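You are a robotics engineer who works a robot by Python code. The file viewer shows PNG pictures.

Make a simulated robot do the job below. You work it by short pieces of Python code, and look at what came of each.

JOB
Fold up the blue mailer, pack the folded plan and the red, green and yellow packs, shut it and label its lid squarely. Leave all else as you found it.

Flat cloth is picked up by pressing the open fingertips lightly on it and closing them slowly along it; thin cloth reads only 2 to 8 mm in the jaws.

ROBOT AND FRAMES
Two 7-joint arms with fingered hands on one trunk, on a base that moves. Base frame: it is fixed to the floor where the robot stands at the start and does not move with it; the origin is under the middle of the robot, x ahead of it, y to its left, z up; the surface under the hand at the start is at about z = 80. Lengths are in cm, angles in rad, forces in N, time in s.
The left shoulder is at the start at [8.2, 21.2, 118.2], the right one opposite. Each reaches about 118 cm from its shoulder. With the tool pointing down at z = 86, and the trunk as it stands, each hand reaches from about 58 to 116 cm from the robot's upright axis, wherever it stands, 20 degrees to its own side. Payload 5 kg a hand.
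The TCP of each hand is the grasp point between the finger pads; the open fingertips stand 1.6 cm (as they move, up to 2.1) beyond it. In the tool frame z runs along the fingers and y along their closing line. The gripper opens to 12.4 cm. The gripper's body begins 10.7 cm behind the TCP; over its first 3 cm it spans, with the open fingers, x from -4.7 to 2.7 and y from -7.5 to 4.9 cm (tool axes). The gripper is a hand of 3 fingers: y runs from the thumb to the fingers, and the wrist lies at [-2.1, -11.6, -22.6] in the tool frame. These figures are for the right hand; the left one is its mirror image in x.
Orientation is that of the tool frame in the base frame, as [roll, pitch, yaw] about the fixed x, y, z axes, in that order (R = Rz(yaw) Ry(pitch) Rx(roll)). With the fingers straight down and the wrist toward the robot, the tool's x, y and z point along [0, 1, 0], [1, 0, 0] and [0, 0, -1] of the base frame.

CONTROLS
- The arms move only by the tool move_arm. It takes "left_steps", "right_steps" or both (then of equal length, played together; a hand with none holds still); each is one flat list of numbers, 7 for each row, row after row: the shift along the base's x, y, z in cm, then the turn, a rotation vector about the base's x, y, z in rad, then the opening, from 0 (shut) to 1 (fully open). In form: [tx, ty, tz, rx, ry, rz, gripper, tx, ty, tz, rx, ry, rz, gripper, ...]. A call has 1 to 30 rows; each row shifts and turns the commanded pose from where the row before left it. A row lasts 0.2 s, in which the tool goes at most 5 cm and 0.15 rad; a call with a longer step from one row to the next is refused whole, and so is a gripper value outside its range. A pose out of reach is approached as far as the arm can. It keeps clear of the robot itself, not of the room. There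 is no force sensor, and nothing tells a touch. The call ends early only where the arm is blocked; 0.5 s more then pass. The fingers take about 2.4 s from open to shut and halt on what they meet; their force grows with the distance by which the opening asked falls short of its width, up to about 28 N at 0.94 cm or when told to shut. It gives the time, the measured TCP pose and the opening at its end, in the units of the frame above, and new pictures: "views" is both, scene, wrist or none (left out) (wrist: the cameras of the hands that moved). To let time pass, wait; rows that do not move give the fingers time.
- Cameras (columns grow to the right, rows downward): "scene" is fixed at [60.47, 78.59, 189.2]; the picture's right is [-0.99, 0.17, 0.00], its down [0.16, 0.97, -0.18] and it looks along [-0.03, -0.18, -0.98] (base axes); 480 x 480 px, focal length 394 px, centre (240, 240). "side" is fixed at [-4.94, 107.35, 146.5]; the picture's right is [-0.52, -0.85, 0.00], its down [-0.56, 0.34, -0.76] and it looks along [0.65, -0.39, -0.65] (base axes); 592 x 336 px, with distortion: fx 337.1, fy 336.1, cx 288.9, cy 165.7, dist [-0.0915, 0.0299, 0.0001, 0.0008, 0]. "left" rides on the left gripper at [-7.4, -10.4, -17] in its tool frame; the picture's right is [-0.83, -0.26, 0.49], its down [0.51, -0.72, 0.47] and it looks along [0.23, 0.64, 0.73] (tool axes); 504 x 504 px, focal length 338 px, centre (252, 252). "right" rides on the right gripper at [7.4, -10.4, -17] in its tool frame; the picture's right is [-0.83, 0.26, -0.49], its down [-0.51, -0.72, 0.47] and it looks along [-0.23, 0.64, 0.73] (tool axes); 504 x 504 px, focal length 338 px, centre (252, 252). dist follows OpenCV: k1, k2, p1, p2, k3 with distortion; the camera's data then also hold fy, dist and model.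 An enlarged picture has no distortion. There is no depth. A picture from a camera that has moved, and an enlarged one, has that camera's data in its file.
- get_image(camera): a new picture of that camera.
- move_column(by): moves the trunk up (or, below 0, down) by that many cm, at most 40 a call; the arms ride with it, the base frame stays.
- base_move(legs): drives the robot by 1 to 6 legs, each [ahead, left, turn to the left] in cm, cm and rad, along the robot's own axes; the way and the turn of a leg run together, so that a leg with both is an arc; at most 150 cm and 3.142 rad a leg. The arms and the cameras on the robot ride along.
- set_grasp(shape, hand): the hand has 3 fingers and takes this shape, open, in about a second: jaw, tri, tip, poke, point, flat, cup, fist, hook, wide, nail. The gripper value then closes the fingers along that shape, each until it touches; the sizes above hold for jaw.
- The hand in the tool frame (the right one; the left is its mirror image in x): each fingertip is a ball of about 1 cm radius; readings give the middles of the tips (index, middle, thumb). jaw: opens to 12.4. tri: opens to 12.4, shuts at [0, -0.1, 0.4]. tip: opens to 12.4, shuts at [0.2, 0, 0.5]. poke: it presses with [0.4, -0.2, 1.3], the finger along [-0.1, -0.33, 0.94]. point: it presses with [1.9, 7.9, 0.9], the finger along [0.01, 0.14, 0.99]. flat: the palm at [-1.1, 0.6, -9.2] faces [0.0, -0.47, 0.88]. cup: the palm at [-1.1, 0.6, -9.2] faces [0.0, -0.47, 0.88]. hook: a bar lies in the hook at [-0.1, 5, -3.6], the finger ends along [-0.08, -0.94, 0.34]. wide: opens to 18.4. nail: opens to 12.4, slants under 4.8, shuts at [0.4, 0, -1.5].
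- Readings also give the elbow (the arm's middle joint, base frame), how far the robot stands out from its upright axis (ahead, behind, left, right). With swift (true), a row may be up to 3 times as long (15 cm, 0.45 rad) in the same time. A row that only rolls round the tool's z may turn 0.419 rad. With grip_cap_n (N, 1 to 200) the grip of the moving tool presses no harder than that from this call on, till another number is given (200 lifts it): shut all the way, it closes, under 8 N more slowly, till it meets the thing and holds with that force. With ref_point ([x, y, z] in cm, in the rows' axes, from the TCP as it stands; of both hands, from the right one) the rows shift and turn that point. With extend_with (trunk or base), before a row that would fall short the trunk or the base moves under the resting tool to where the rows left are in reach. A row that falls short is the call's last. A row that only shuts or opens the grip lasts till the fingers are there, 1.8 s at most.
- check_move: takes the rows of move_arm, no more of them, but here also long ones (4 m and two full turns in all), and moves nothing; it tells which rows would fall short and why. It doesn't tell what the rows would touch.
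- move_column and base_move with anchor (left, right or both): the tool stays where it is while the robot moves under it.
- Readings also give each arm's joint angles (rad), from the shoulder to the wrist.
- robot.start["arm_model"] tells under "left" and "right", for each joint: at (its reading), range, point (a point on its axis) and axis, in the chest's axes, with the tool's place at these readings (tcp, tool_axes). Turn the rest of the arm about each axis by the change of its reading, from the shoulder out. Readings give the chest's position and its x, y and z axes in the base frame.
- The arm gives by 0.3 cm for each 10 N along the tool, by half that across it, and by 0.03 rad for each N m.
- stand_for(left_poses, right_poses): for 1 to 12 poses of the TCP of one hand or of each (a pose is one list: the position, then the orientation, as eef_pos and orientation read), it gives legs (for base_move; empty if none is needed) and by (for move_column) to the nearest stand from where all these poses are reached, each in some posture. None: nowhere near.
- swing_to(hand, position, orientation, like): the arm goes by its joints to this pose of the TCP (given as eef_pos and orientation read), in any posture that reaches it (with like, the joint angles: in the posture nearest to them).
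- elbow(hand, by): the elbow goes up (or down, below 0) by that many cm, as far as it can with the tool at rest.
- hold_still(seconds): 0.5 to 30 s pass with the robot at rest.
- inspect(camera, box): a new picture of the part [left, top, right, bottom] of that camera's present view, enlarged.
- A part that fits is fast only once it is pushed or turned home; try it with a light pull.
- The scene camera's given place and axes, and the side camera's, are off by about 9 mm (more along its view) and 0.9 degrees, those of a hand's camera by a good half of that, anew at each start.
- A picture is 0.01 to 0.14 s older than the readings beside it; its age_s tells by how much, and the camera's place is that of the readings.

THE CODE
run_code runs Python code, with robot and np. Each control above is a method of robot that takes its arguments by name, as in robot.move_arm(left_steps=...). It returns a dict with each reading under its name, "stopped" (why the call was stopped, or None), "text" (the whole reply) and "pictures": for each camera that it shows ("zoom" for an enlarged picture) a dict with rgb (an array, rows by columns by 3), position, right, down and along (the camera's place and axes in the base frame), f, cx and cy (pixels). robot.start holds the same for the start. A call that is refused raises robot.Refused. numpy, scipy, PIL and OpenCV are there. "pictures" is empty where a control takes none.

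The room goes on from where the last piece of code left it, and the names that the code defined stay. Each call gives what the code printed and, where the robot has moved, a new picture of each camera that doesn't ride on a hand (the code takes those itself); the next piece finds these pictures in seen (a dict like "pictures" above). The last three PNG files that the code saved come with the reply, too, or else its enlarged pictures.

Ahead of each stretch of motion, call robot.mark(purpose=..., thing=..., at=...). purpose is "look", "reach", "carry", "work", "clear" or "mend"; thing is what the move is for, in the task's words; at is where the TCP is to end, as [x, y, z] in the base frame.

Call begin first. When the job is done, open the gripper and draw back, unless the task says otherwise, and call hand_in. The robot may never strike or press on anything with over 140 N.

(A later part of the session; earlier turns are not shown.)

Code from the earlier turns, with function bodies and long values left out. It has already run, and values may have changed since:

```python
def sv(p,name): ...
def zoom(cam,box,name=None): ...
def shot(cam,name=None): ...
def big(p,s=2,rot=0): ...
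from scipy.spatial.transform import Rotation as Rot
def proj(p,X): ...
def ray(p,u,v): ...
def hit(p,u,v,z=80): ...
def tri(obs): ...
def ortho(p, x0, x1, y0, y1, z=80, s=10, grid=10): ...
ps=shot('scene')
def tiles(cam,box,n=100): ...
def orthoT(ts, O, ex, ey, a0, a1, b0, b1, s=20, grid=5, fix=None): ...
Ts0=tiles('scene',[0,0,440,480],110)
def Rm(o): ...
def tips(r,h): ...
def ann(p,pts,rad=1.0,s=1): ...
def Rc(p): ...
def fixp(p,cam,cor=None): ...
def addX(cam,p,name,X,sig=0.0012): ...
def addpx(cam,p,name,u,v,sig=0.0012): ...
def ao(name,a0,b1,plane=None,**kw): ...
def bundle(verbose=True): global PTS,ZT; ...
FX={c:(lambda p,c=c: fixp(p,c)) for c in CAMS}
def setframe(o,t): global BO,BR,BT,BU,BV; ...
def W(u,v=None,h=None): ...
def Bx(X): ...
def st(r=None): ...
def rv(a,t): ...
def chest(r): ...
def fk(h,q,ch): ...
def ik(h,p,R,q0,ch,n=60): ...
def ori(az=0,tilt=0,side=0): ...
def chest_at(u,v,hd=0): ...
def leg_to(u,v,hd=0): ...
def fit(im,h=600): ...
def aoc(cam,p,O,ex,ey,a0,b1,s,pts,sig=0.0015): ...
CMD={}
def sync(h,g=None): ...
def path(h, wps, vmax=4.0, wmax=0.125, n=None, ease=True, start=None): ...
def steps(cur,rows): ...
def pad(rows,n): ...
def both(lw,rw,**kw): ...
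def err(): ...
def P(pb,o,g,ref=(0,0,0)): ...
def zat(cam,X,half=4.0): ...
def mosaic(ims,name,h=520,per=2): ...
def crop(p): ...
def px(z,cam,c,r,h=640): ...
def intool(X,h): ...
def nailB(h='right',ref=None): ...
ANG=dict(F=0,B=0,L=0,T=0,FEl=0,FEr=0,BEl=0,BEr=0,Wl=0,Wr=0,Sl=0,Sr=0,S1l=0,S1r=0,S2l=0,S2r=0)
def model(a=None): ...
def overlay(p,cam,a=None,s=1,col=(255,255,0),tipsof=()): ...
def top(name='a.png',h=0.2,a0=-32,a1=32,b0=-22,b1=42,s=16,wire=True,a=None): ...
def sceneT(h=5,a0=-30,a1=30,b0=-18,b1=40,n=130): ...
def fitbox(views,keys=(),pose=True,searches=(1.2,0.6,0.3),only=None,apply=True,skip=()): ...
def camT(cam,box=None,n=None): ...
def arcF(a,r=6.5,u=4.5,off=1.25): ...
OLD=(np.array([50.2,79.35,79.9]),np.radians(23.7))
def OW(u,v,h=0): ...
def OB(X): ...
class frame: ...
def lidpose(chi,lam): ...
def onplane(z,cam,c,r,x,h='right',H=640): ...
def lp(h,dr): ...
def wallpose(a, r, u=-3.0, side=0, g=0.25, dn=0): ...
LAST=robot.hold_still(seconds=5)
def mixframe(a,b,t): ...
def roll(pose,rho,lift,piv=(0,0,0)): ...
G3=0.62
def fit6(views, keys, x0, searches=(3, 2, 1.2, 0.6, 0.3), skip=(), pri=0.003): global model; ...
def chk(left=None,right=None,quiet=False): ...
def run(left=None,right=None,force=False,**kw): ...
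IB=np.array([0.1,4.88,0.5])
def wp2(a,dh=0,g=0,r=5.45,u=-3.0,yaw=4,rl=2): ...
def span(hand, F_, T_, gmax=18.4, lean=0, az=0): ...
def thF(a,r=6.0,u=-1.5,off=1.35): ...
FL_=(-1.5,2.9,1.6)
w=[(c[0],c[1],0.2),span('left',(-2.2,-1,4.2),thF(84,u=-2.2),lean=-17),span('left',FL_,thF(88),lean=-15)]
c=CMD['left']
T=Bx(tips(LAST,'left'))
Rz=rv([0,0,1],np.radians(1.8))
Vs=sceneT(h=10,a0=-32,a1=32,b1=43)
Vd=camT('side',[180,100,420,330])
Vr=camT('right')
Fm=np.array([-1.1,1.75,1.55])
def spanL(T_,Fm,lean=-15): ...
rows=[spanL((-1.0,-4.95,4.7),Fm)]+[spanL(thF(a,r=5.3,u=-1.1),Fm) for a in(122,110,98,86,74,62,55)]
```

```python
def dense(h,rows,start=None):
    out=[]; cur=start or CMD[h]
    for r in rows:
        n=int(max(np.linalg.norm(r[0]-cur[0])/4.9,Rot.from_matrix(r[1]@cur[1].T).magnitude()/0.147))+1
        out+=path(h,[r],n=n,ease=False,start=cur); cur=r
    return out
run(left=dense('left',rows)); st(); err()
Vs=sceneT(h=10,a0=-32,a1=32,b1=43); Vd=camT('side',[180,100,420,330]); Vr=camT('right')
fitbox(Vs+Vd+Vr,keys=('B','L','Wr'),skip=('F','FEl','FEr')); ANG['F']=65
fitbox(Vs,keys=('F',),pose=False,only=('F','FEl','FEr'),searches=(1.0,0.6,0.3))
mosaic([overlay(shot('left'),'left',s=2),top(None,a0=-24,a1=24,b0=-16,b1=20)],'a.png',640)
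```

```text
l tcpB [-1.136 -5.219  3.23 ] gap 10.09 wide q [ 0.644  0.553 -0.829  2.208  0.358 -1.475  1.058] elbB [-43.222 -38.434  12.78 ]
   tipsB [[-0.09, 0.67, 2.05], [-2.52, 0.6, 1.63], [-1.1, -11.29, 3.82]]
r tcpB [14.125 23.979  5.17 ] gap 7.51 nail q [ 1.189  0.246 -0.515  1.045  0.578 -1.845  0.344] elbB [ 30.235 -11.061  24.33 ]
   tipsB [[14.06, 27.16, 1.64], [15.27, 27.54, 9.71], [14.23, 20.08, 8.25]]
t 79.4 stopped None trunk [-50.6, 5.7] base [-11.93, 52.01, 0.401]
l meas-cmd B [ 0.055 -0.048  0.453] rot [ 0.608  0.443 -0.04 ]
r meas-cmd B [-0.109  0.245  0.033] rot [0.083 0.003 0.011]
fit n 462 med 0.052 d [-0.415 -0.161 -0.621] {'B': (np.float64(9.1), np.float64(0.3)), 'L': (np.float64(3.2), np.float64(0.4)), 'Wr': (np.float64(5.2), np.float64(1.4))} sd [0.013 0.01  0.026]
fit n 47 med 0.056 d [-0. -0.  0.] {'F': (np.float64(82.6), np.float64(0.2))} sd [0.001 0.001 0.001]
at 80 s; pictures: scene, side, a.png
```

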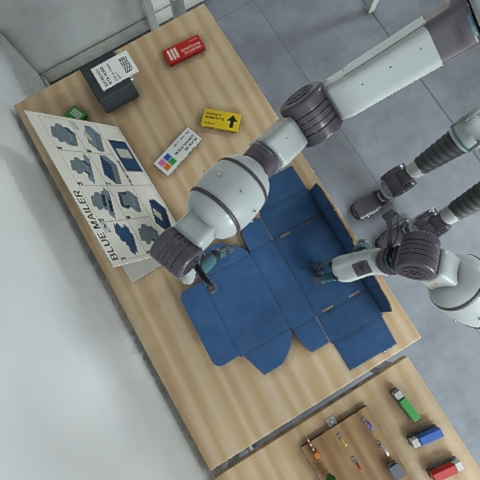

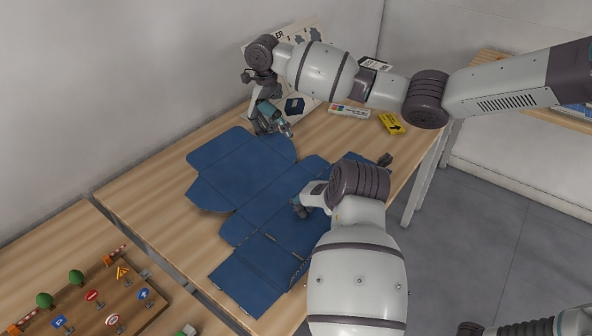

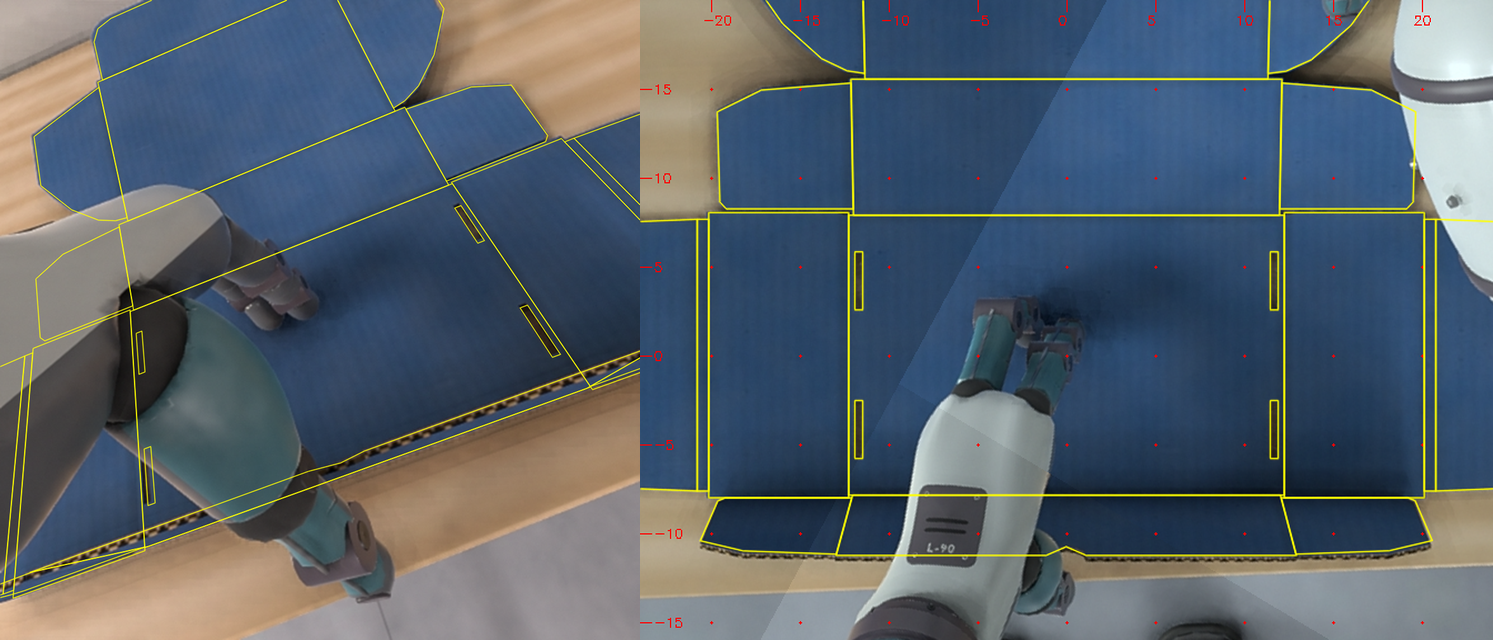

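```python
LAST=robot.hold_still(seconds=0.7); st(); print(CMD['left'][2],LAST['left_fingertips'])
Vs=sceneT(h=10,a0=-32,a1=32,b1=43)
fitbox(Vs,keys=('B','L'),skip=('F','FEl','FEr'))
fitbox(Vs,keys=('F',),pose=False,only=('F','FEl','FEr'),searches=(1.5,1.0,0.6,0.3))
X=W(-1.5,-9.5,7.5)
mosaic([zat('left',X,5)['rgb'],zat('scene',X,7)['rgb'],zat('right',X,8)['rgb']],'a.png',600,3)
```

```text
l tcpB [-0.824 -4.939  3.26 ] gap 12.32 wide q [ 0.642  0.553 -0.831  2.211  0.344 -1.464  1.058] elbB [-42.39  -38.734  12.78 ]
   tipsB [[0.16, 1.96, 2.26], [-2.32, 2.86, 1.5], [-0.62, -12.16, 4.04]]
r tcpB [14.278 24.328  5.13 ] gap 7.84 nail q [ 1.189  0.246 -0.515  1.045  0.578 -1.843  0.344] elbB [ 30.766 -10.568  24.33 ]
   tipsB [[14.15, 27.7, 1.48], [15.39, 27.9, 9.67], [14.42, 20.43, 8.21]]
t 80.4 stopped None trunk [-50.6, 5.7] base [-11.92, 52.01, 0.401]
0.6623375882953957 [[-1.01, 6.96, 0.32], [1.54, 7.98, 0.3], [-0.07, -7.26, 0.23]]
fit n 212 med 0.039 d [-0.046 -0.031 -0.019] {'B': (np.float64(7.3), np.float64(0.9)), 'L': (np.float64(6.8), np.float64(1.2))} sd [0.018 0.016 0.036]
fit n 47 med 0.041 d [ 0. -0.  0.] {'F': (np.float64(83.2), np.float64(0.2))} sd [0.001 0.001 0.001]
at 81 s; pictures: scene, side, a.png
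```

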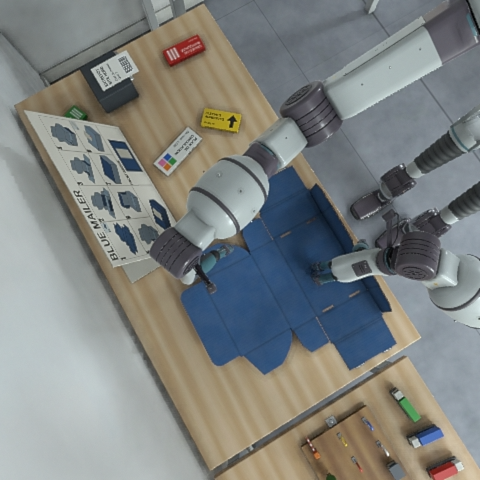

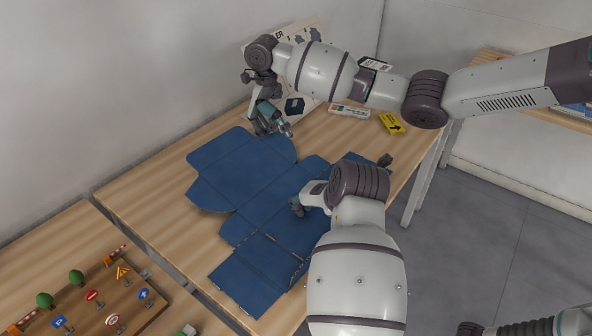

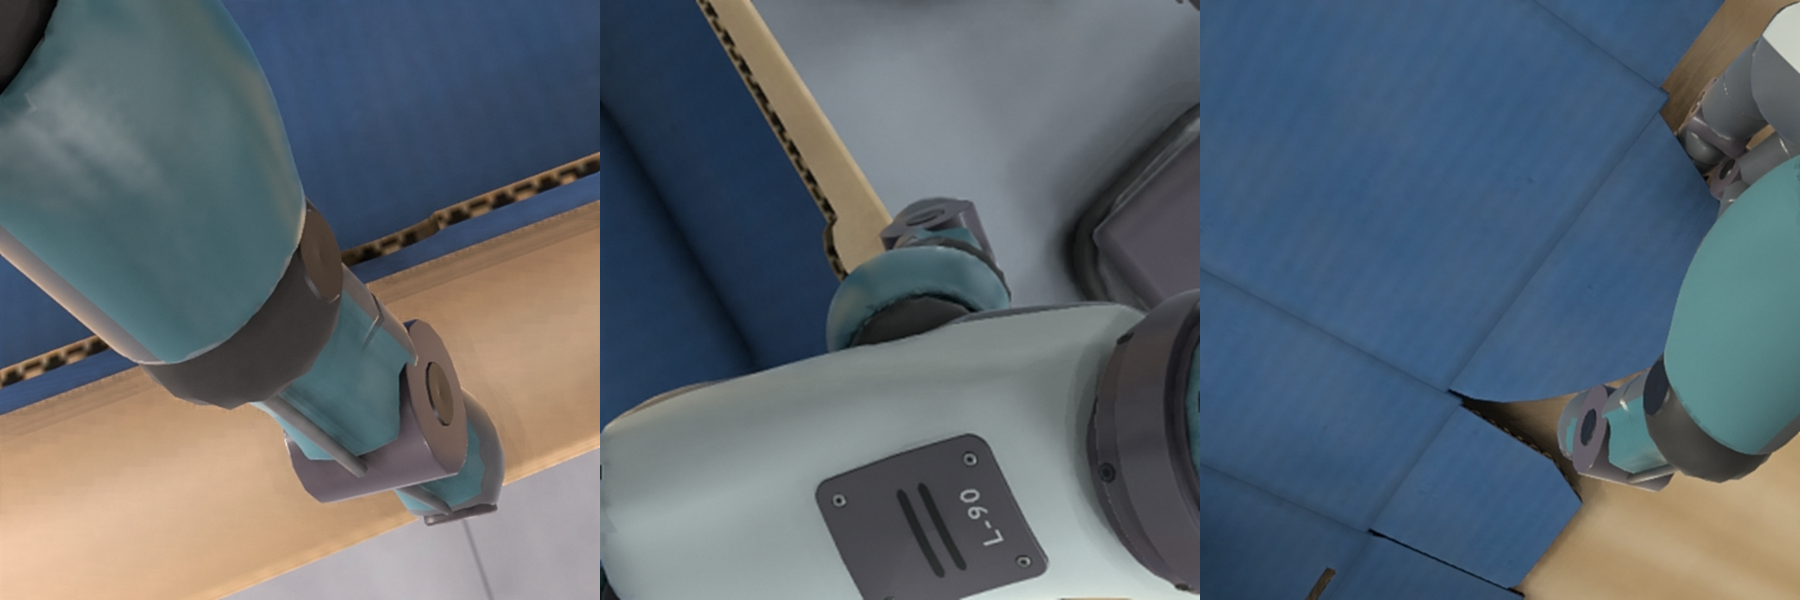

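```python
ANG['F']=81.5
c0=Bx(CMD['right'][0]+CMD['right'][1]@IB); print(c0)
def lidR(ph,r,tilt,u=14.2,az=0): 
    a=np.radians(ph); return P((u,7.88+r*np.cos(a),0.1+r*np.sin(a)),(az,tilt),G3,IB)
r0=np.hypot(c0[1]-7.88,c0[2]-0.1)
w=[lidR(ph,r0-0.010*(ph-4),-42+max(0,ph-25)*0.85) for ph in (10,18,26,34,42,52)]
robot.mark(purpose='work',thing='lid and back wall of the mailer',at=w[-1][0].tolist())
run(right=path('right',w,vmax=2.0)); st(); err()
ANG.update(B=46,L=14,Wr=8)
Vs=sceneT(h=25,a0=-32,a1=32,b1=36); Vd=camT('side',[150,60,420,330]); Vl=camT('left')
fitbox(Vs+Vd+Vl,keys=('B','L'),skip=('F','FEl','FEr','Wr'),searches=(3,2,1.2,0.6,0.3))
mosaic([overlay(zoom('side',[150,70,400,290]),'side',s=2),overlay(shot('right'),'right',s=2)],'a.png',640)
```

```text
[14.188 27.374  1.5  ]
l tcpB [-0.735 -4.943  3.37 ] gap 11.33 wide q [ 0.644  0.553 -0.829  2.211  0.346 -1.47   1.058] elbB [-42.523 -38.632  12.9  ]
   tipsB [[0.22, 1.14, 2.25], [-2.15, 1.99, 1.68], [-0.58, -11.91, 4.01]]
r tcpB [14.438 15.285 17.28 ] gap 7.68 nail q [ 1.082  0.569 -0.651  1.831  0.712 -1.827  0.778] elbB [ 45.287 -16.377  24.16 ]
   tipsB [[14.4, 19.66, 15.2], [15.71, 16.76, 22.83], [14.44, 10.49, 18.59]]
t 82.9 stopped None trunk [-50.6, 5.7] base [-11.93, 52.01, 0.401]
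l meas-cmd B [-0.061  0.044  0.593] rot [ 1.379  0.488 -0.067]
r meas-cmd B [0.138 0.118 0.092] rot [0.165 0.172 0.165]
fit n 406 med 0.058 d [ 0.005 -0.319 -1.028] {'B': (np.float64(48.5), np.float64(0.3)), 'L': (np.float64(9.5), np.float64(0.4))} sd [0.013 0.013 0.031]
at 83 s; pictures: scene, side, a.png
```

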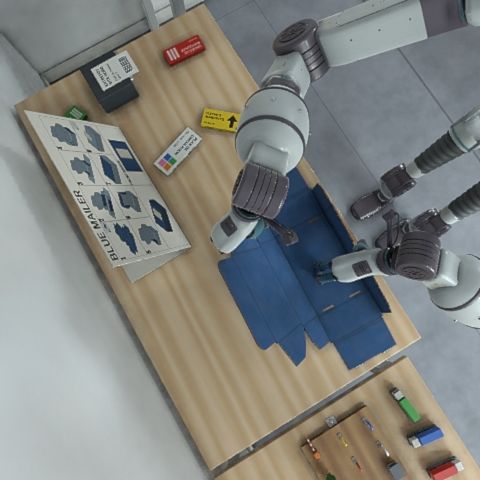

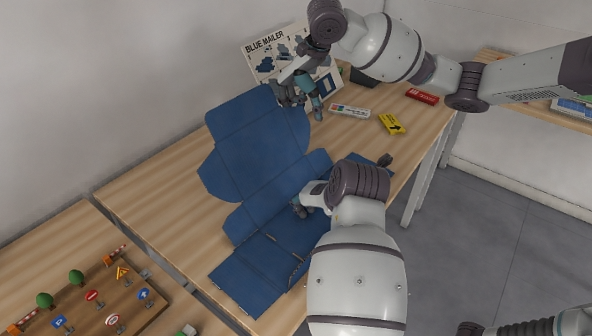

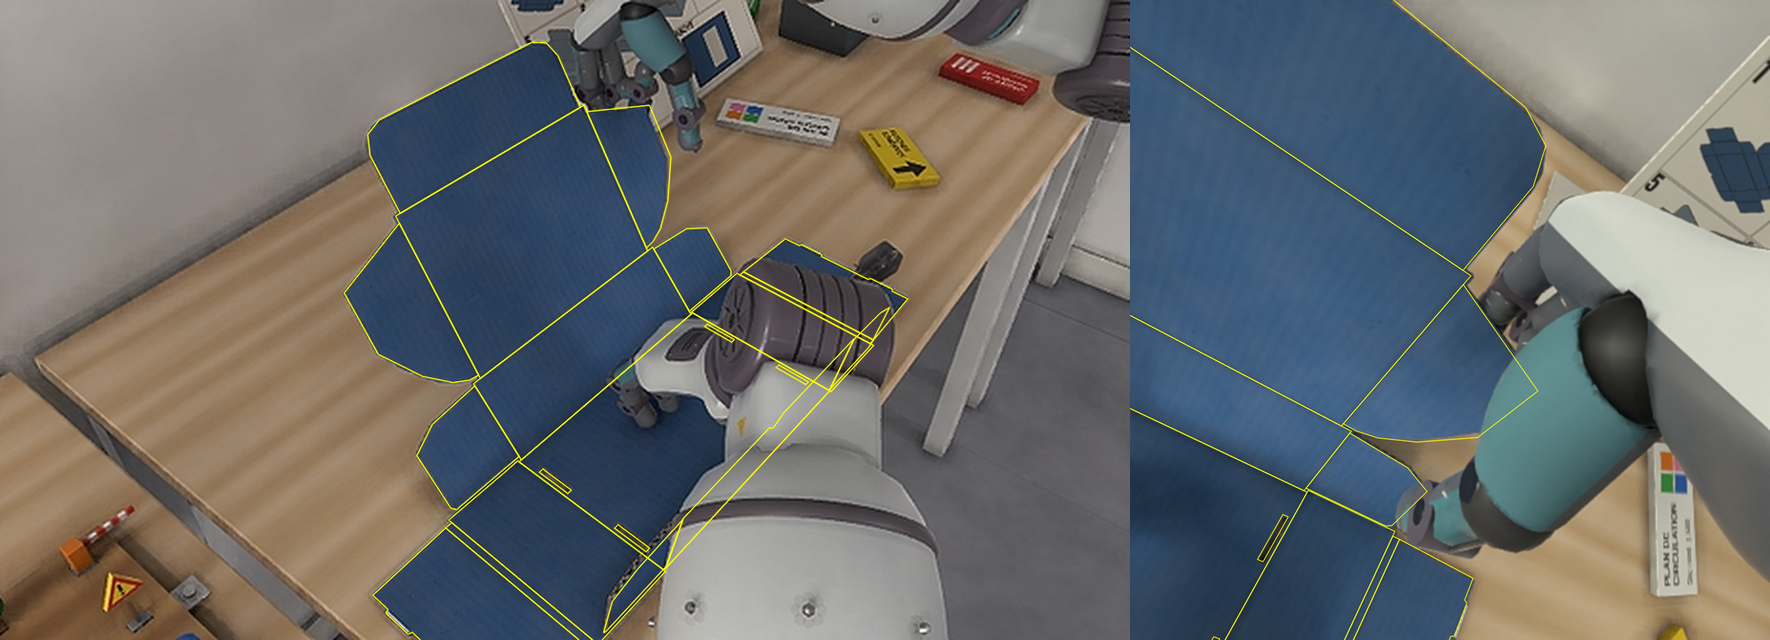

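```python
c0=Bx(CMD['right'][0]+CMD['right'][1]@IB); r1=np.hypot(c0[1]-7.88,c0[2]-0.1); ph1=np.degrees(np.arctan2(c0[2]-.1,c0[1]-7.88)); print(c0,r1,ph1)
w=[lidR(ph,r1-0.004*(ph-ph1),-42+(ph-25)*0.85,u=14.3) for ph in (60,68,76,82)]
run(right=path('right',w,vmax=2.0))
cl=CMD['left']; print(Bx(cl[0]),np.degrees(Rot.from_matrix(cl[1]@ori(0,0).T).as_rotvec()@BR))
w=[span('left',(-8,2.2,1.4),(-8.2,-12,3.8),lean=-15),span('left',(-23.5,3.2,1.4),(-23.7,-11,3.8),lean=-15)]
robot.mark(purpose='work',thing='blue mailer: hold it by the left side panel',at=w[-1][0].tolist())
run(left=path('left',w,vmax=3.0)); st(); err()
ANG.update(B=80,L=10,Wr=8)
Vs=sceneT(h=30,a0=-32,a1=32,b1=20); Vd=camT('side',[150,40,420,330]); Vr=camT('right')
fitbox(Vs+Vd+Vr,keys=('B','L'),skip=('F','FEl','FEr','Wr'),searches=(2,1.2,0.6,0.3)); print(OB(BO),np.degrees(BT))
mosaic([overlay(shot('left'),'left',s=2),overlay(shot('right'),'right',s=2),top(None,a0=-34,a1=34,b0=-20,b1=20)],'a.png',600,3)
```

```text
[13.835 20.187 15.122] 19.420103990452155 50.67375730623942
[-0.595 -4.679  2.777] [ -9.026 -15.101   2.871]
l tcpB [-23.398  -3.8     3.44 ] gap 11.96 wide q [ 0.515  1.007 -0.565  2.157  0.777 -1.086  0.798] elbB [-57.267 -48.044  25.75 ]
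   tipsB [[-22.34, 3.16, 2.33], [-24.49, 3.14, 1.6], [-23.6, -10.98, 4.22]]
r tcpB [14.364  5.696 19.18 ] gap 7.57 nail q [ 0.846  0.74  -0.681  2.344  0.333 -1.698  1.005] elbB [ 53.119 -24.598  21.34 ]
   tipsB [[14.34, 10.58, 19.2], [15.64, 4.63, 24.82], [14.34, 0.8, 18.3]]
t 86.9 stopped None trunk [-50.6, 5.7] base [-11.93, 52.01, 0.399]
l meas-cmd B [ 0.291 -0.007  0.515] rot [ 1.639  0.094 -0.755]
r meas-cmd B [-0.036  0.036  0.024] rot [ 0.116  0.172 -0.068]
fit n 76 med 0.123 d [-2.58  -0.734  2.234] {'B': (np.float64(90.0), np.float64(0.9)), 'L': (np.float64(-18.6), np.float64(1.8))} sd [0.04  0.046 0.117]
[ -1.034 -13.433   0.   ] 19.730841711417813
at 87 s; pictures: scene, side
```

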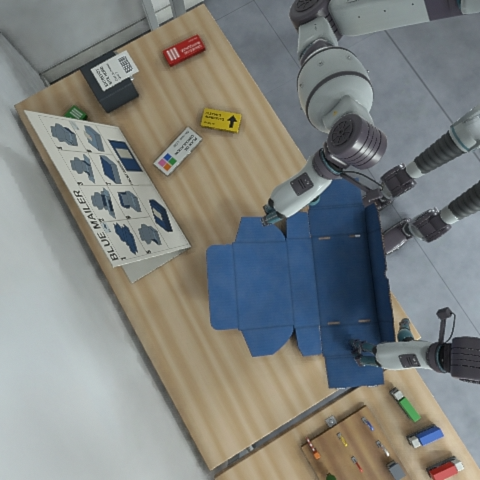

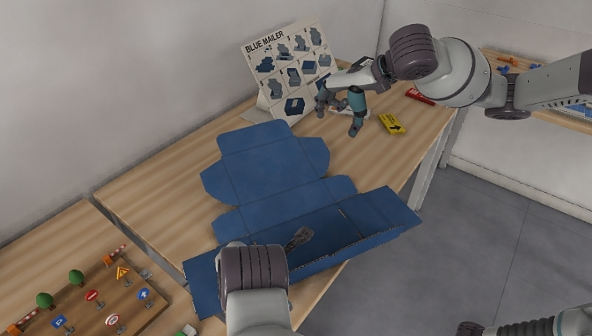

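```python
q=fixp(ps,'scene')
a=hit(q,326,238,80.1); b=hit(q,335,322,80.1); c=hit(q,357,235,80.1); d=hit(q,366,320,80.1)
o=(a+b+c+d)/4; e=(a+c-b-d); setframe(o,np.arctan2(e[1],e[0])+np.pi/2); BO[2]=79.9; print(OB(BO),np.degrees(BT))
ANG.update(B=35,L=0,Wr=0,F=81)
Vs=sceneT(h=20,a0=-32,a1=32,b1=36); Vd=camT('side',[150,80,440,336])
fitbox(Vs+Vd,keys=('B','L','T','Wr','F'),searches=(3,2,1.2,0.6,0.3)); print(OB(BO),np.degrees(BT)); st()
print('corners old',[OB(W(x,y,0)).round(1).tolist() for x,y in((-12.3,-7.9),(12.3,-7.9),(12.3,7.9),(28.4,7.4),(-28.4,-7.4),(-28.4,7.4))])
mosaic([overlay(zoom('side',[150,90,440,336]),'side',s=2),top(None,a0=-38,a1=34,b0=-20,b1=42)],'a.png',700)
```

```text
[ -5.569 -16.356   0.   ] -6.1807049037065935
fit n 460 med 0.036 d [-0.256  0.421  0.41 ] {'B': (np.float64(22.4), np.float64(0.4)), 'L': (np.float64(-4.3), np.float64(0.7)), 'T': (np.float64(71.3), np.float64(0.5)), 'Wr': (np.float64(0.8), np.float64(0.7)), 'F': (np.float64(81.4), np.float64(0.2))} sd [0.014 0.009 0.031]
[ -5.581 -15.863   0.   ] -5.770948115569838
l tcpB [-15.15   -6.689   3.44 ] gap 11.96 wide q [ 0.515  1.007 -0.565  2.157  0.777 -1.086  0.798] elbB [-28.787 -60.714  25.75 ]
   tipsB [[-16.92, 0.12, 2.33], [-18.9, -0.74, 1.6], [-12.5, -13.36, 4.22]]
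r tcpB [15.79  16.952 19.18 ] gap 7.57 nail q [ 0.846  0.74  -0.681  2.344  0.333 -1.698  1.005] elbB [63.36   4.432 21.34 ]
   tipsB [[13.84, 21.43, 19.2], [17.38, 16.48, 24.82], [17.7, 12.45, 18.3]]
t 86.9 stopped None trunk [-50.6, 5.7] base [-11.93, 52.01, 0.399]
corners old [[-20.2, -16.7, 0.0], [1.2, -28.8, 0.0], [9.0, -15.0, 0.0], [22.8, -23.4, 0.0], [-33.9, -8.3, 0.0], [-26.7, 4.6, 0.0]]
at 87 s; pictures: none, as the robot has not moved
```

View /workdir/runs/start0/a.png

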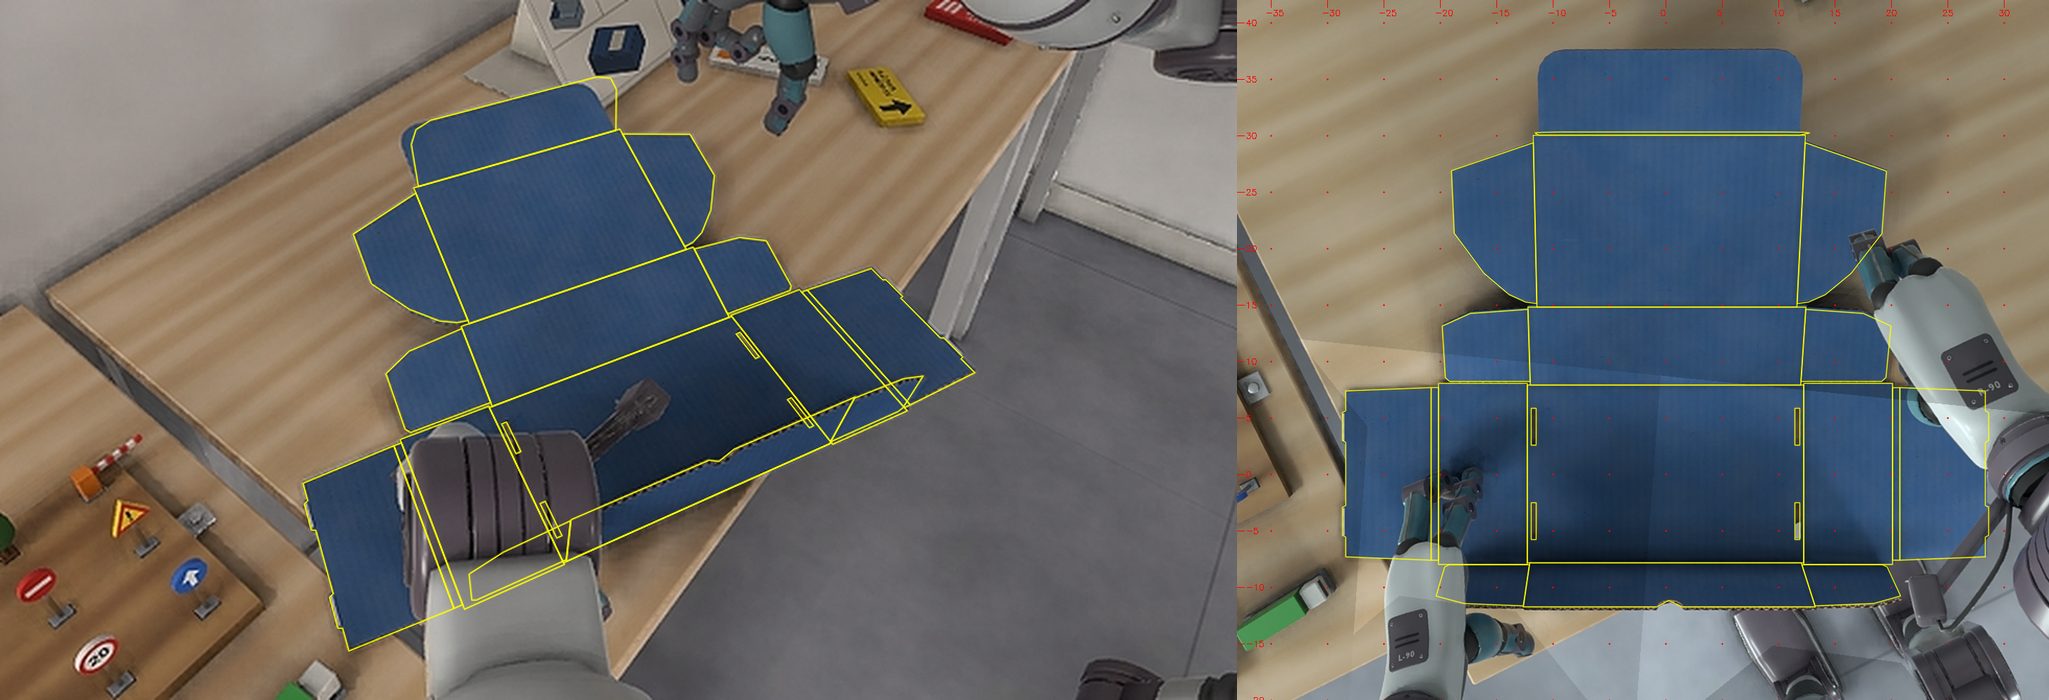

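```python
ANG.update(T=0,Wr=0)
w=[(CMD['left'][0]+[0,0,2.5],CMD['left'][1],0.55),wallpose(83,6.0,u=-8,side=-20,g=0.4),wallpose(82,5.4,u=-3,side=-20,g=0.15)]
rows=path('left',w,vmax=2.5); rows+=[(rows[-1][0],rows[-1][1],0.0)]
robot.mark(purpose='mend',thing='blue mailer: bring it back onto the table',at=rows[-1][0].tolist())
run(left=rows); st(); err(); print(LAST['left_fingertips'])
# has anything on the next table moved?
a=zoom('scene',[290,370,480,480]); 
im0=orthoT(Ts0,OW(0,0,2),[np.sin(OLD[1]),-np.cos(OLD[1]),0],[np.cos(OLD[1]),np.sin(OLD[1]),0],-50,-25,-20,22,14,fix=FX['scene'])
im1=orthoT([a],OW(0,0,2),[np.sin(OLD[1]),-np.cos(OLD[1]),0],[np.cos(OLD[1]),np.sin(OLD[1]),0],-50,-25,-20,22,14,fix=FX['scene'])
mosaic([im0,im1,shot('left')['rgb']],'a.png',588,3)
```

```text
l tcpB [-3.128 -8.589  5.67 ] gap 0.26 wide q [ 0.368  1.038 -0.593  2.309  0.78  -0.731  0.518] elbB [-27.61  -64.505  26.25 ]
   tipsB [[-2.17, -7.43, 5.71], [-4.47, -7.33, 4.9], [-3.04, -9.18, 5.33]]
r tcpB [15.707 16.974 19.18 ] gap 7.57 nail q [ 0.845  0.74  -0.681  2.342  0.332 -1.698  1.005] elbB [63.36   4.432 21.34 ]
   tipsB [[13.76, 21.45, 19.2], [17.29, 16.5, 24.82], [17.61, 12.47, 18.3]]
t 91.4 stopped None trunk [-50.6, 5.7] base [-11.93, 52.01, 0.401]
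l meas-cmd B [-0.128  0.042  0.223] rot [ 0.198  0.536 -0.138]
r meas-cmd B [-0.13   0.04   0.024] rot [ 0.061  0.151 -0.068]
[[-0.86, 1.16, 0.44], [1.58, 1.13, 0.44], [0.0, -0.63, 0.27]]
at 91 s; pictures: scene, side, a.png
```

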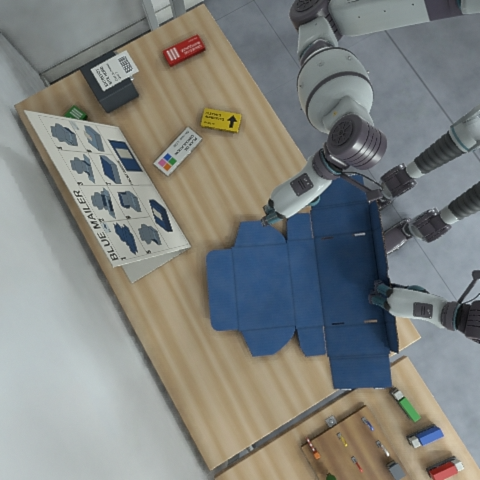

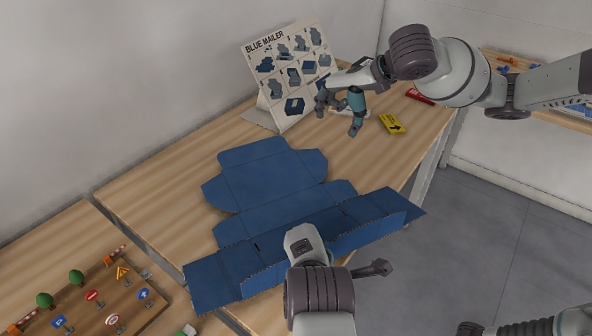

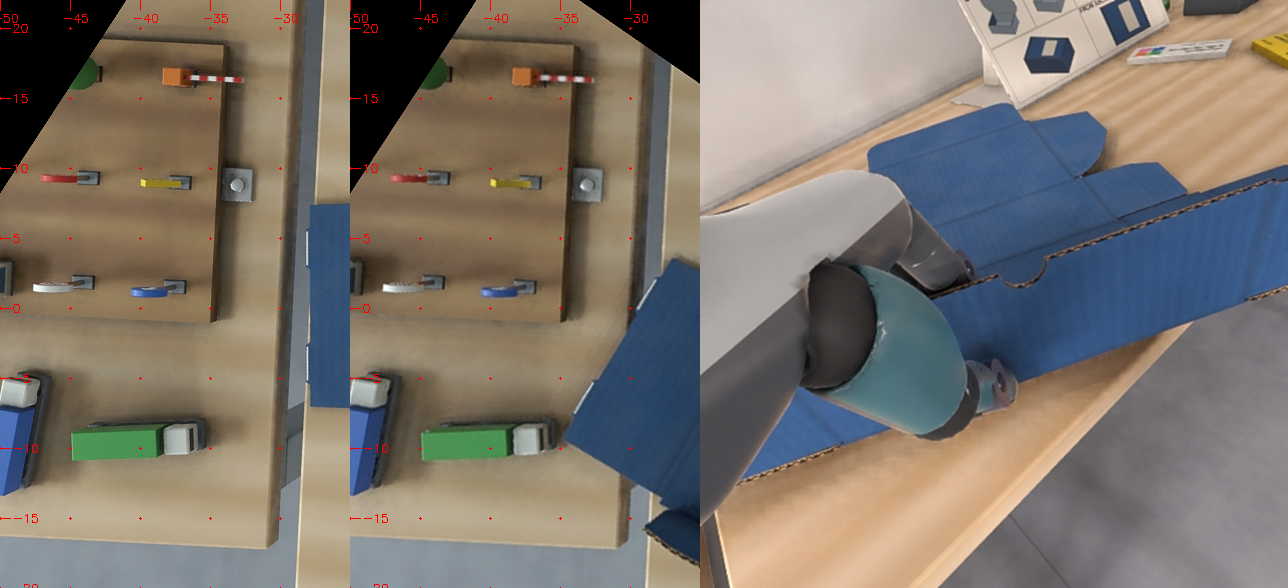

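```python
Vs=sceneT(h=20,a0=-32,a1=32,b1=36); Vd=camT('side',[150,80,440,336])
fitbox(Vs+Vd,keys=('B','L'),searches=(2,1.2,0.6,0.3),skip=('F','FEl','FEr')); print(OB(BO),np.degrees(BT))
def carry(h,F1,n,lift=0.8,tp=None,ta=None):
    c=CMD[h]; pb=Bx(c[0]); Rb=BR.T@c[1]; F0=(BO.copy(),BT); rows=[]
    for t in np.linspace(0,1,n+1)[1:]:
        s=t*t*(3-2*t); sp=tp(s) if tp else s; sa=ta(s) if ta else s
        with frame(F0[0]*(1-sp)+F1[0]*sp,F0[1]*(1-sa)+F1[1]*sa):
            rows.append((W(pb)+[0,0,lift*min(1,5*t,5*(1-t))],BR@Rb,c[2]))
    return rows
TG=(OW(2.5,-7.5),np.radians(25.5))
rows=carry('left',TG,12,tp=lambda s:1-(1-s)**1.4)
robot.mark(purpose='mend',thing='blue mailer: bring it back onto the table',at=rows[-1][0].tolist())
run(left=rows); setframe(TG[0],TG[1]-np.radians(2)); BO[2]=79.9
Vs=sceneT(h=20,a0=-32,a1=32,b1=36); Vd=camT('side',[150,80,440,336])
fitbox(Vs+Vd,keys=('B','L'),searches=(3,2,1.2,0.6,0.3),skip=('F','FEl','FEr')); print(OB(BO),np.degrees(BT)); st()
mosaic([top(None,a0=-34,a1=34,b0=-20,b1=42)],'a.png',800)
```

```text
fit n 261 med 0.082 d [-0.071  1.24  -0.018] {'B': (np.float64(42.5), np.float64(0.4)), 'L': (np.float64(-26.0), np.float64(0.6))} sd [0.024 0.023 0.061]
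[ -5.033 -14.748   0.   ] -5.78871880442853
fit n 212 med 0.072 d [ 0.098 -0.616  3.251] {'B': (np.float64(34.1), np.float64(0.4)), 'L': (np.float64(-9.6), np.float64(0.6))} sd [0.027 0.018 0.053]
[ 2.596 -8.116  0.   ] 26.751219436426556
l tcpB [-3.322 -9.123  5.56 ] gap 0.17 wide q [ 0.337  0.459 -0.642  2.323 -0.01  -1.265  0.977] elbB [-45.78 -48.81   8.47]
   tipsB [[-2.45, -7.89, 5.63], [-4.62, -7.86, 4.79], [-3.23, -9.71, 5.19]]
r tcpB [13.845 -1.348 19.12 ] gap 7.57 nail q [ 0.845  0.74  -0.682  2.342  0.332 -1.698  1.005] elbB [ 47.228 -37.628  21.34 ]
   tipsB [[14.61, 3.47, 19.14], [14.93, -2.6, 24.76], [13.03, -6.17, 18.24]]
t 94.2 stopped None trunk [-50.6, 5.7] base [-11.93, 52.01, 0.401]
at 94 s; pictures: scene, side, a.png
```

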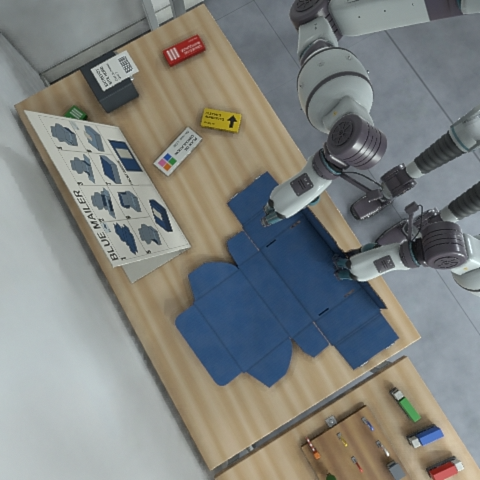

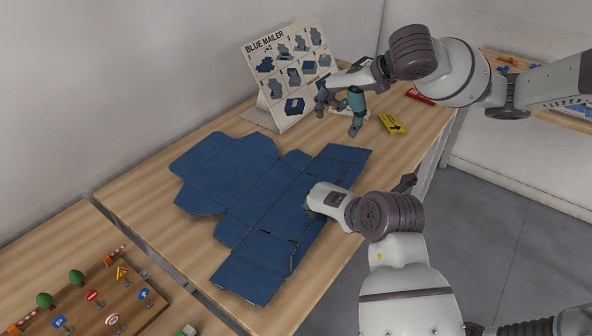

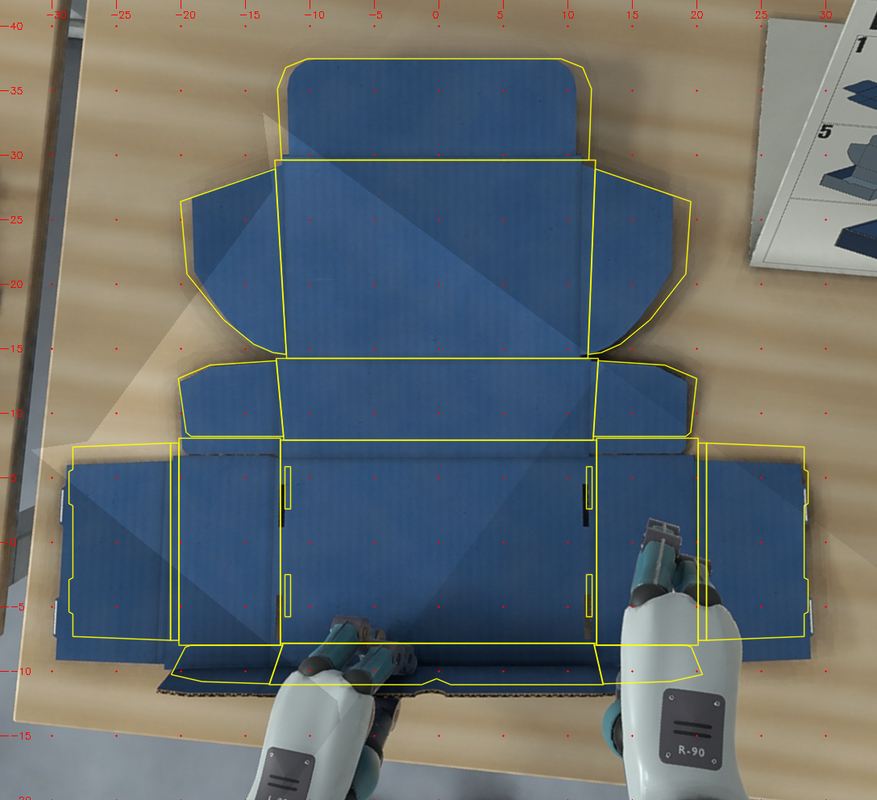

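```python
setframe(W(-0.2,-1.2,0),BT); BO[2]=79.9
Vl=camT('left'); Vr=camT('right')
res,M=fit6(Vs+Vd+Vl+Vr,('dh','roll','pitch','B','L'),dict(dh=2.5,roll=0,pitch=8,B=20,L=0),searches=(2,1.2,0.6,0.3),skip=('F','FEl','FEr'))
print({n:M[n].round(1).tolist() for n in('Wr','base','T')}); print(OB(BO),np.degrees(BT)); st()
mosaic([zoom('side',[190,120,420,320])['rgb'],shot('left')['rgb']],'a.png',600)
```

```text
fit n 729 med 0.054 d [-0.108  0.134  0.034] {'dh': (np.float64(3.4), np.float64(0.0)), 'roll': (np.float64(-0.1), np.float64(0.0)), 'pitch': (np.float64(11.8), np.float64(0.1)), 'B': (np.float64(22.2), np.float64(0.4)), 'L': (np.float64(-2.3), np.float64(0.4))} sd [0.012 0.01  0.024]
{'Wr': [[11.2, 15.6, 1.7], [12.2, 15.8, 1.7], [13.6, 16.4, 1.8], [15.7, 18.4, 2.1], [18.1, 22.0, 2.6], [18.1, 27.6, 3.4], [11.2, 30.0, 3.7]], 'base': [[-12.3, -7.9, 3.5], [12.3, -7.9, 3.5], [12.3, 7.6, 0.3], [-12.3, 7.6, 0.3]], 'T': [[-10.7, 30.6, 3.9], [-10.7, 35.7, 4.6], [-10.1, 37.1, 4.8], [-8.6, 37.7, 4.9], [8.6, 37.7, 4.8], [10.1, 37.1, 4.8], [10.8, 35.7, 4.5], [10.8, 30.6, 3.8]]}
[ 2.345 -9.197  0.   ] 26.785164750982055
l tcpB [-3.018 -8.056  5.56 ] gap 0.17 wide q [ 0.337  0.459 -0.642  2.323 -0.01  -1.265  0.977] elbB [-45.5   -47.717   8.47 ]
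   tipsB [[-2.15, -6.82, 5.63], [-4.32, -6.79, 4.79], [-2.92, -8.64, 5.19]]
r tcpB [14.154 -0.291 19.12 ] gap 7.57 nail q [ 0.845  0.74  -0.682  2.342  0.332 -1.698  1.005] elbB [ 47.515 -36.59   21.34 ]
   tipsB [[14.92, 4.53, 19.14], [15.24, -1.55, 24.76], [13.34, -5.11, 18.24]]
t 94.2 stopped None trunk [-50.6, 5.7] base [-11.93, 52.01, 0.401]
at 94 s; pictures: a.png
```

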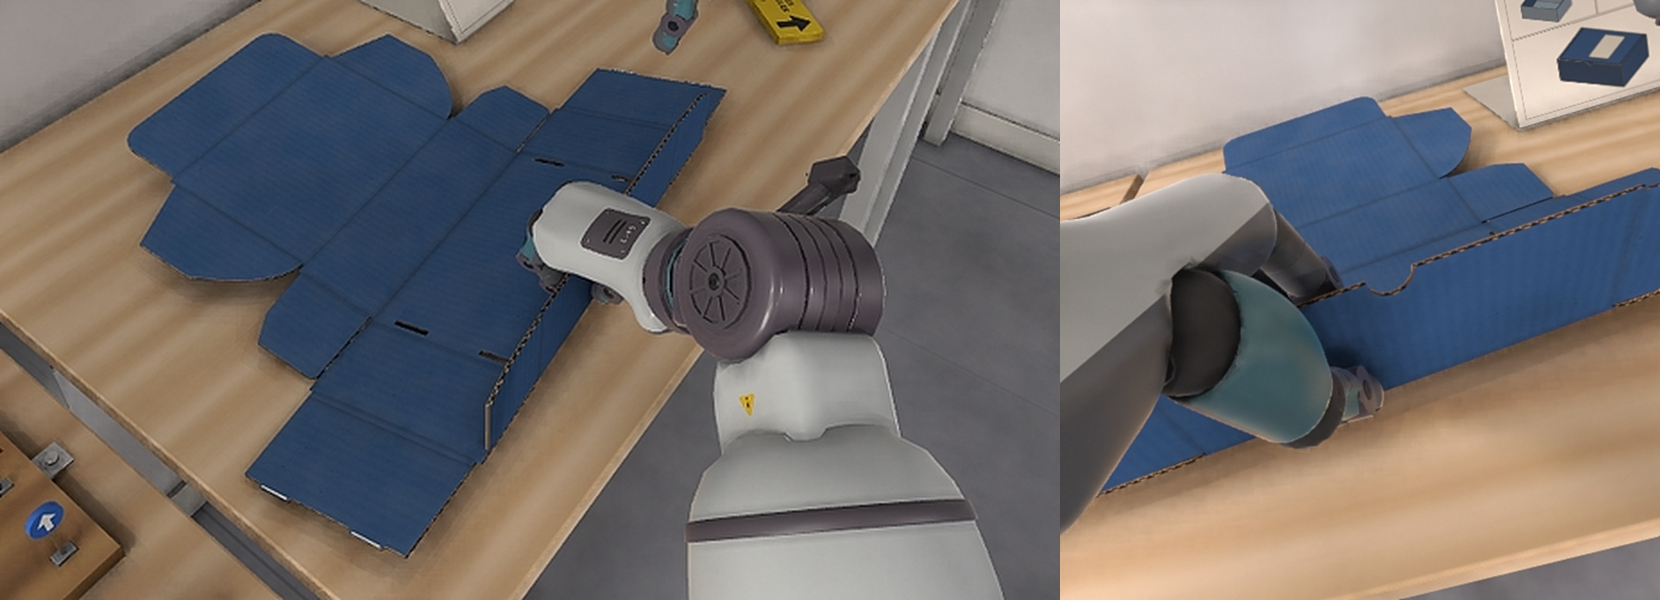

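```python
c=CMD['left']
lr=path('left',[(c[0]+W(0,-0.6,-3.35)-W(0,0,0),c[1],0)],vmax=1.0)
rr=path('right',[P((14.3,22,17),(0,-15),G3,IB),P((14.3,31.3,10.5),(0,-30),G3,IB)],vmax=4)
robot.mark(purpose='reach',thing='lid of the mailer, from below',at=W(14.3,23,8).tolist())
run(left=lr,right=rr); err()
setframe(W(0,-0.3,0),BT); BO[2]=79.9
Vs=sceneT(h=20,a0=-32,a1=32,b1=36); Vd=camT('side',[150,80,440,336]); Vr=camT('right')
res,M=fit6(Vs+Vd+Vr,('dh','pitch','B','L'),dict(dh=0,roll=0,pitch=0,B=22,L=-2),searches=(1.2,0.6,0.3),skip=('F','FEl','FEr'))
print({n:M[n].round(1).tolist() for n in('Wr',)}); print(OB(BO),np.degrees(BT)); st()
mosaic([overlay(zoom('side',[150,70,400,290]),'side',s=2),overlay(shot('right'),'right',s=2)],'a.png',600)
```

```text
l meas-cmd B [-0.125  0.006  0.253] rot [ 0.43   0.572 -0.239]
r meas-cmd B [-0.175  0.331  0.247] rot [-0.115  0.344  0.27 ]
fit n 477 med 0.061 d [ 0.026 -0.17   0.308] {'dh': (np.float64(0.1), np.float64(0.0)), 'pitch': (np.float64(0.5), np.float64(0.2)), 'B': (np.float64(25.0), np.float64(0.5)), 'L': (np.float64(-4.2), np.float64(0.5))} sd [0.014 0.013 0.028]
{'Wr': [[11.2, 15.3, 3.5], [12.2, 15.5, 3.5], [13.6, 16.1, 3.8], [15.7, 18.0, 4.5], [18.1, 21.4, 5.7], [18.1, 26.6, 7.7], [11.2, 28.9, 8.5]]}
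[ 2.397 -9.664  0.   ] 27.09290275474511
l tcpB [-3.096 -8.227  2.35 ] gap 0.17 wide q [ 0.295  0.461 -0.653  2.278 -0.056 -1.19   0.983] elbB [-46.302 -48.925   8.16 ]
   tipsB [[-2.29, -7.03, 2.44], [-4.37, -7.06, 1.65], [-3.06, -8.71, 1.98]]
r tcpB [14.35  28.048 13.62 ] gap 7.57 nail q [ 1.415  0.264 -0.756  0.942  0.756 -1.649  0.326] elbB [ 28.196 -13.216  32.81 ]
   tipsB [[14.3, 31.97, 10.72], [15.64, 30.57, 18.77], [14.34, 23.6, 15.84]]
t 96.5 stopped None trunk [-50.6, 5.7] base [-11.93, 52.01, 0.399]
at 96 s; pictures: scene, side, a.png
```

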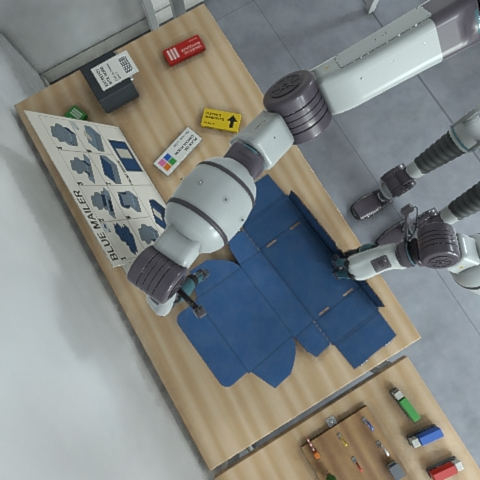

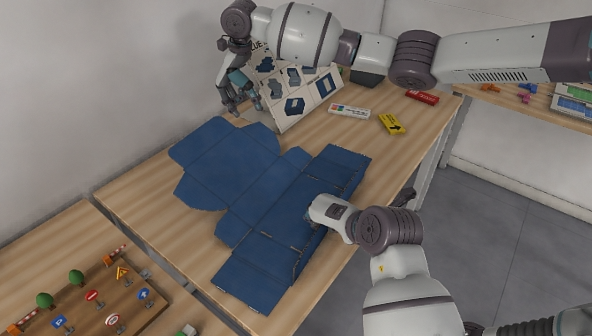

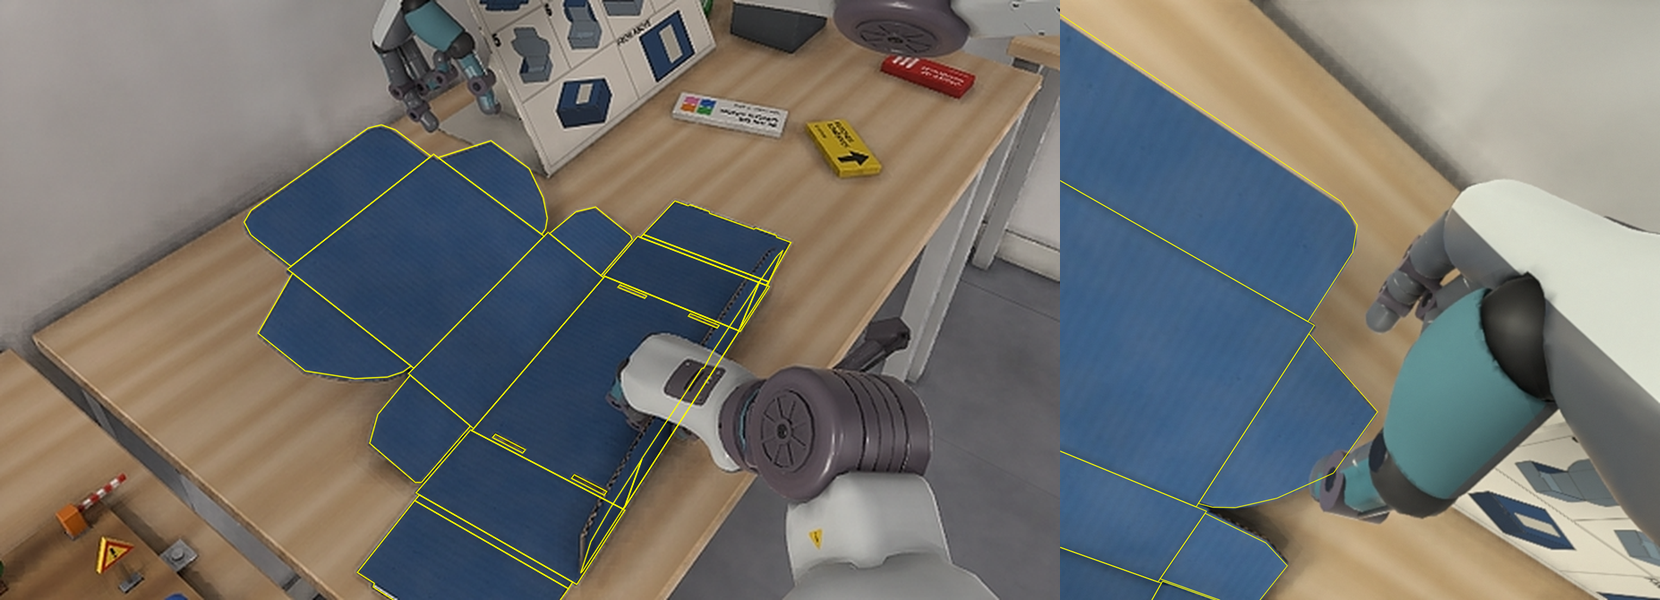

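```python
rr=path('right',[P((14.3,30.4,6.3),(0,-36),G3,IB),lidR(17.3,18.9,-40,u=14.3)],vmax=2.0)
run(right=rr)
c=CMD['left']
lw=[(c[0]+[0,0,0.3],c[1],0.17),wallpose(86,10.5,u=-4,side=-20,g=0.25),P((-15,-6,12),(-50,0,0),0.6),P((-24,-4.3,7),(-88,4,0),0.9)]
lr=[(c[0],c[1],0.17)]; lr+=path('left',lw,start=lr[0])
robot.mark(purpose='reach',thing='blue mailer: base',at=W(-24,-4.3,0).tolist())
run(left=lr)
LAST=robot.set_grasp(shape='flat',hand='left'); CMD['left']=(CMD['left'][0],CMD['left'][1],1.0); st(); print(LAST['left_fingertips'])
Vs=sceneT(h=20,a0=-32,a1=32,b1=36); Vd=camT('side',[150,80,440,336]); Vr=camT('right')
res,M=fit6(Vs+Vd+Vr,('dh','pitch','B','L'),dict(dh=0,roll=0,pitch=0,B=22,L=-2),searches=(1.2,0.6,0.3),skip=('F','FEl','FEr'))
mosaic([zoom('side',[150,100,400,320])['rgb'],shot('left')['rgb']],'a.png',600)
```

```text
l tcpB [-24.183  -4.37    7.12 ] gap 0.0 flat q [ 0.675  1.011 -0.597  2.014  1.552 -1.14  -0.883] elbB [-65.307 -36.957  27.94 ]
   tipsB [[-12.84, -5.63, 10.42], [-11.75, -2.46, 10.06], [-17.96, -10.11, 13.23]]
r tcpB [14.256 22.727  9.19 ] gap 7.59 nail q [ 1.36   0.272 -0.78   0.949  0.805 -1.754  0.342] elbB [ 28.635 -14.092  30.45 ]
   tipsB [[14.23, 26.09, 5.65], [15.53, 26.1, 13.84], [14.23, 18.73, 12.15]]
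t 104.0 stopped None trunk [-50.6, 5.7] base [-11.93, 52.01, 0.401]
[[-1.62, 11.51, -2.47], [1.51, 12.67, -2.0], [-5.91, 6.47, -5.69]]
fit n 367 med 0.042 d [-0.035 -0.137 -0.184] {'dh': (np.float64(0.1), np.float64(0.0)), 'pitch': (np.float64(0.0), np.float64(0.2)), 'B': (np.float64(25.8), np.float64(0.4)), 'L': (np.float64(-3.4), np.float64(0.5))} sd [0.015 0.012 0.029]
at 104 s; pictures: scene, side, a.png
```

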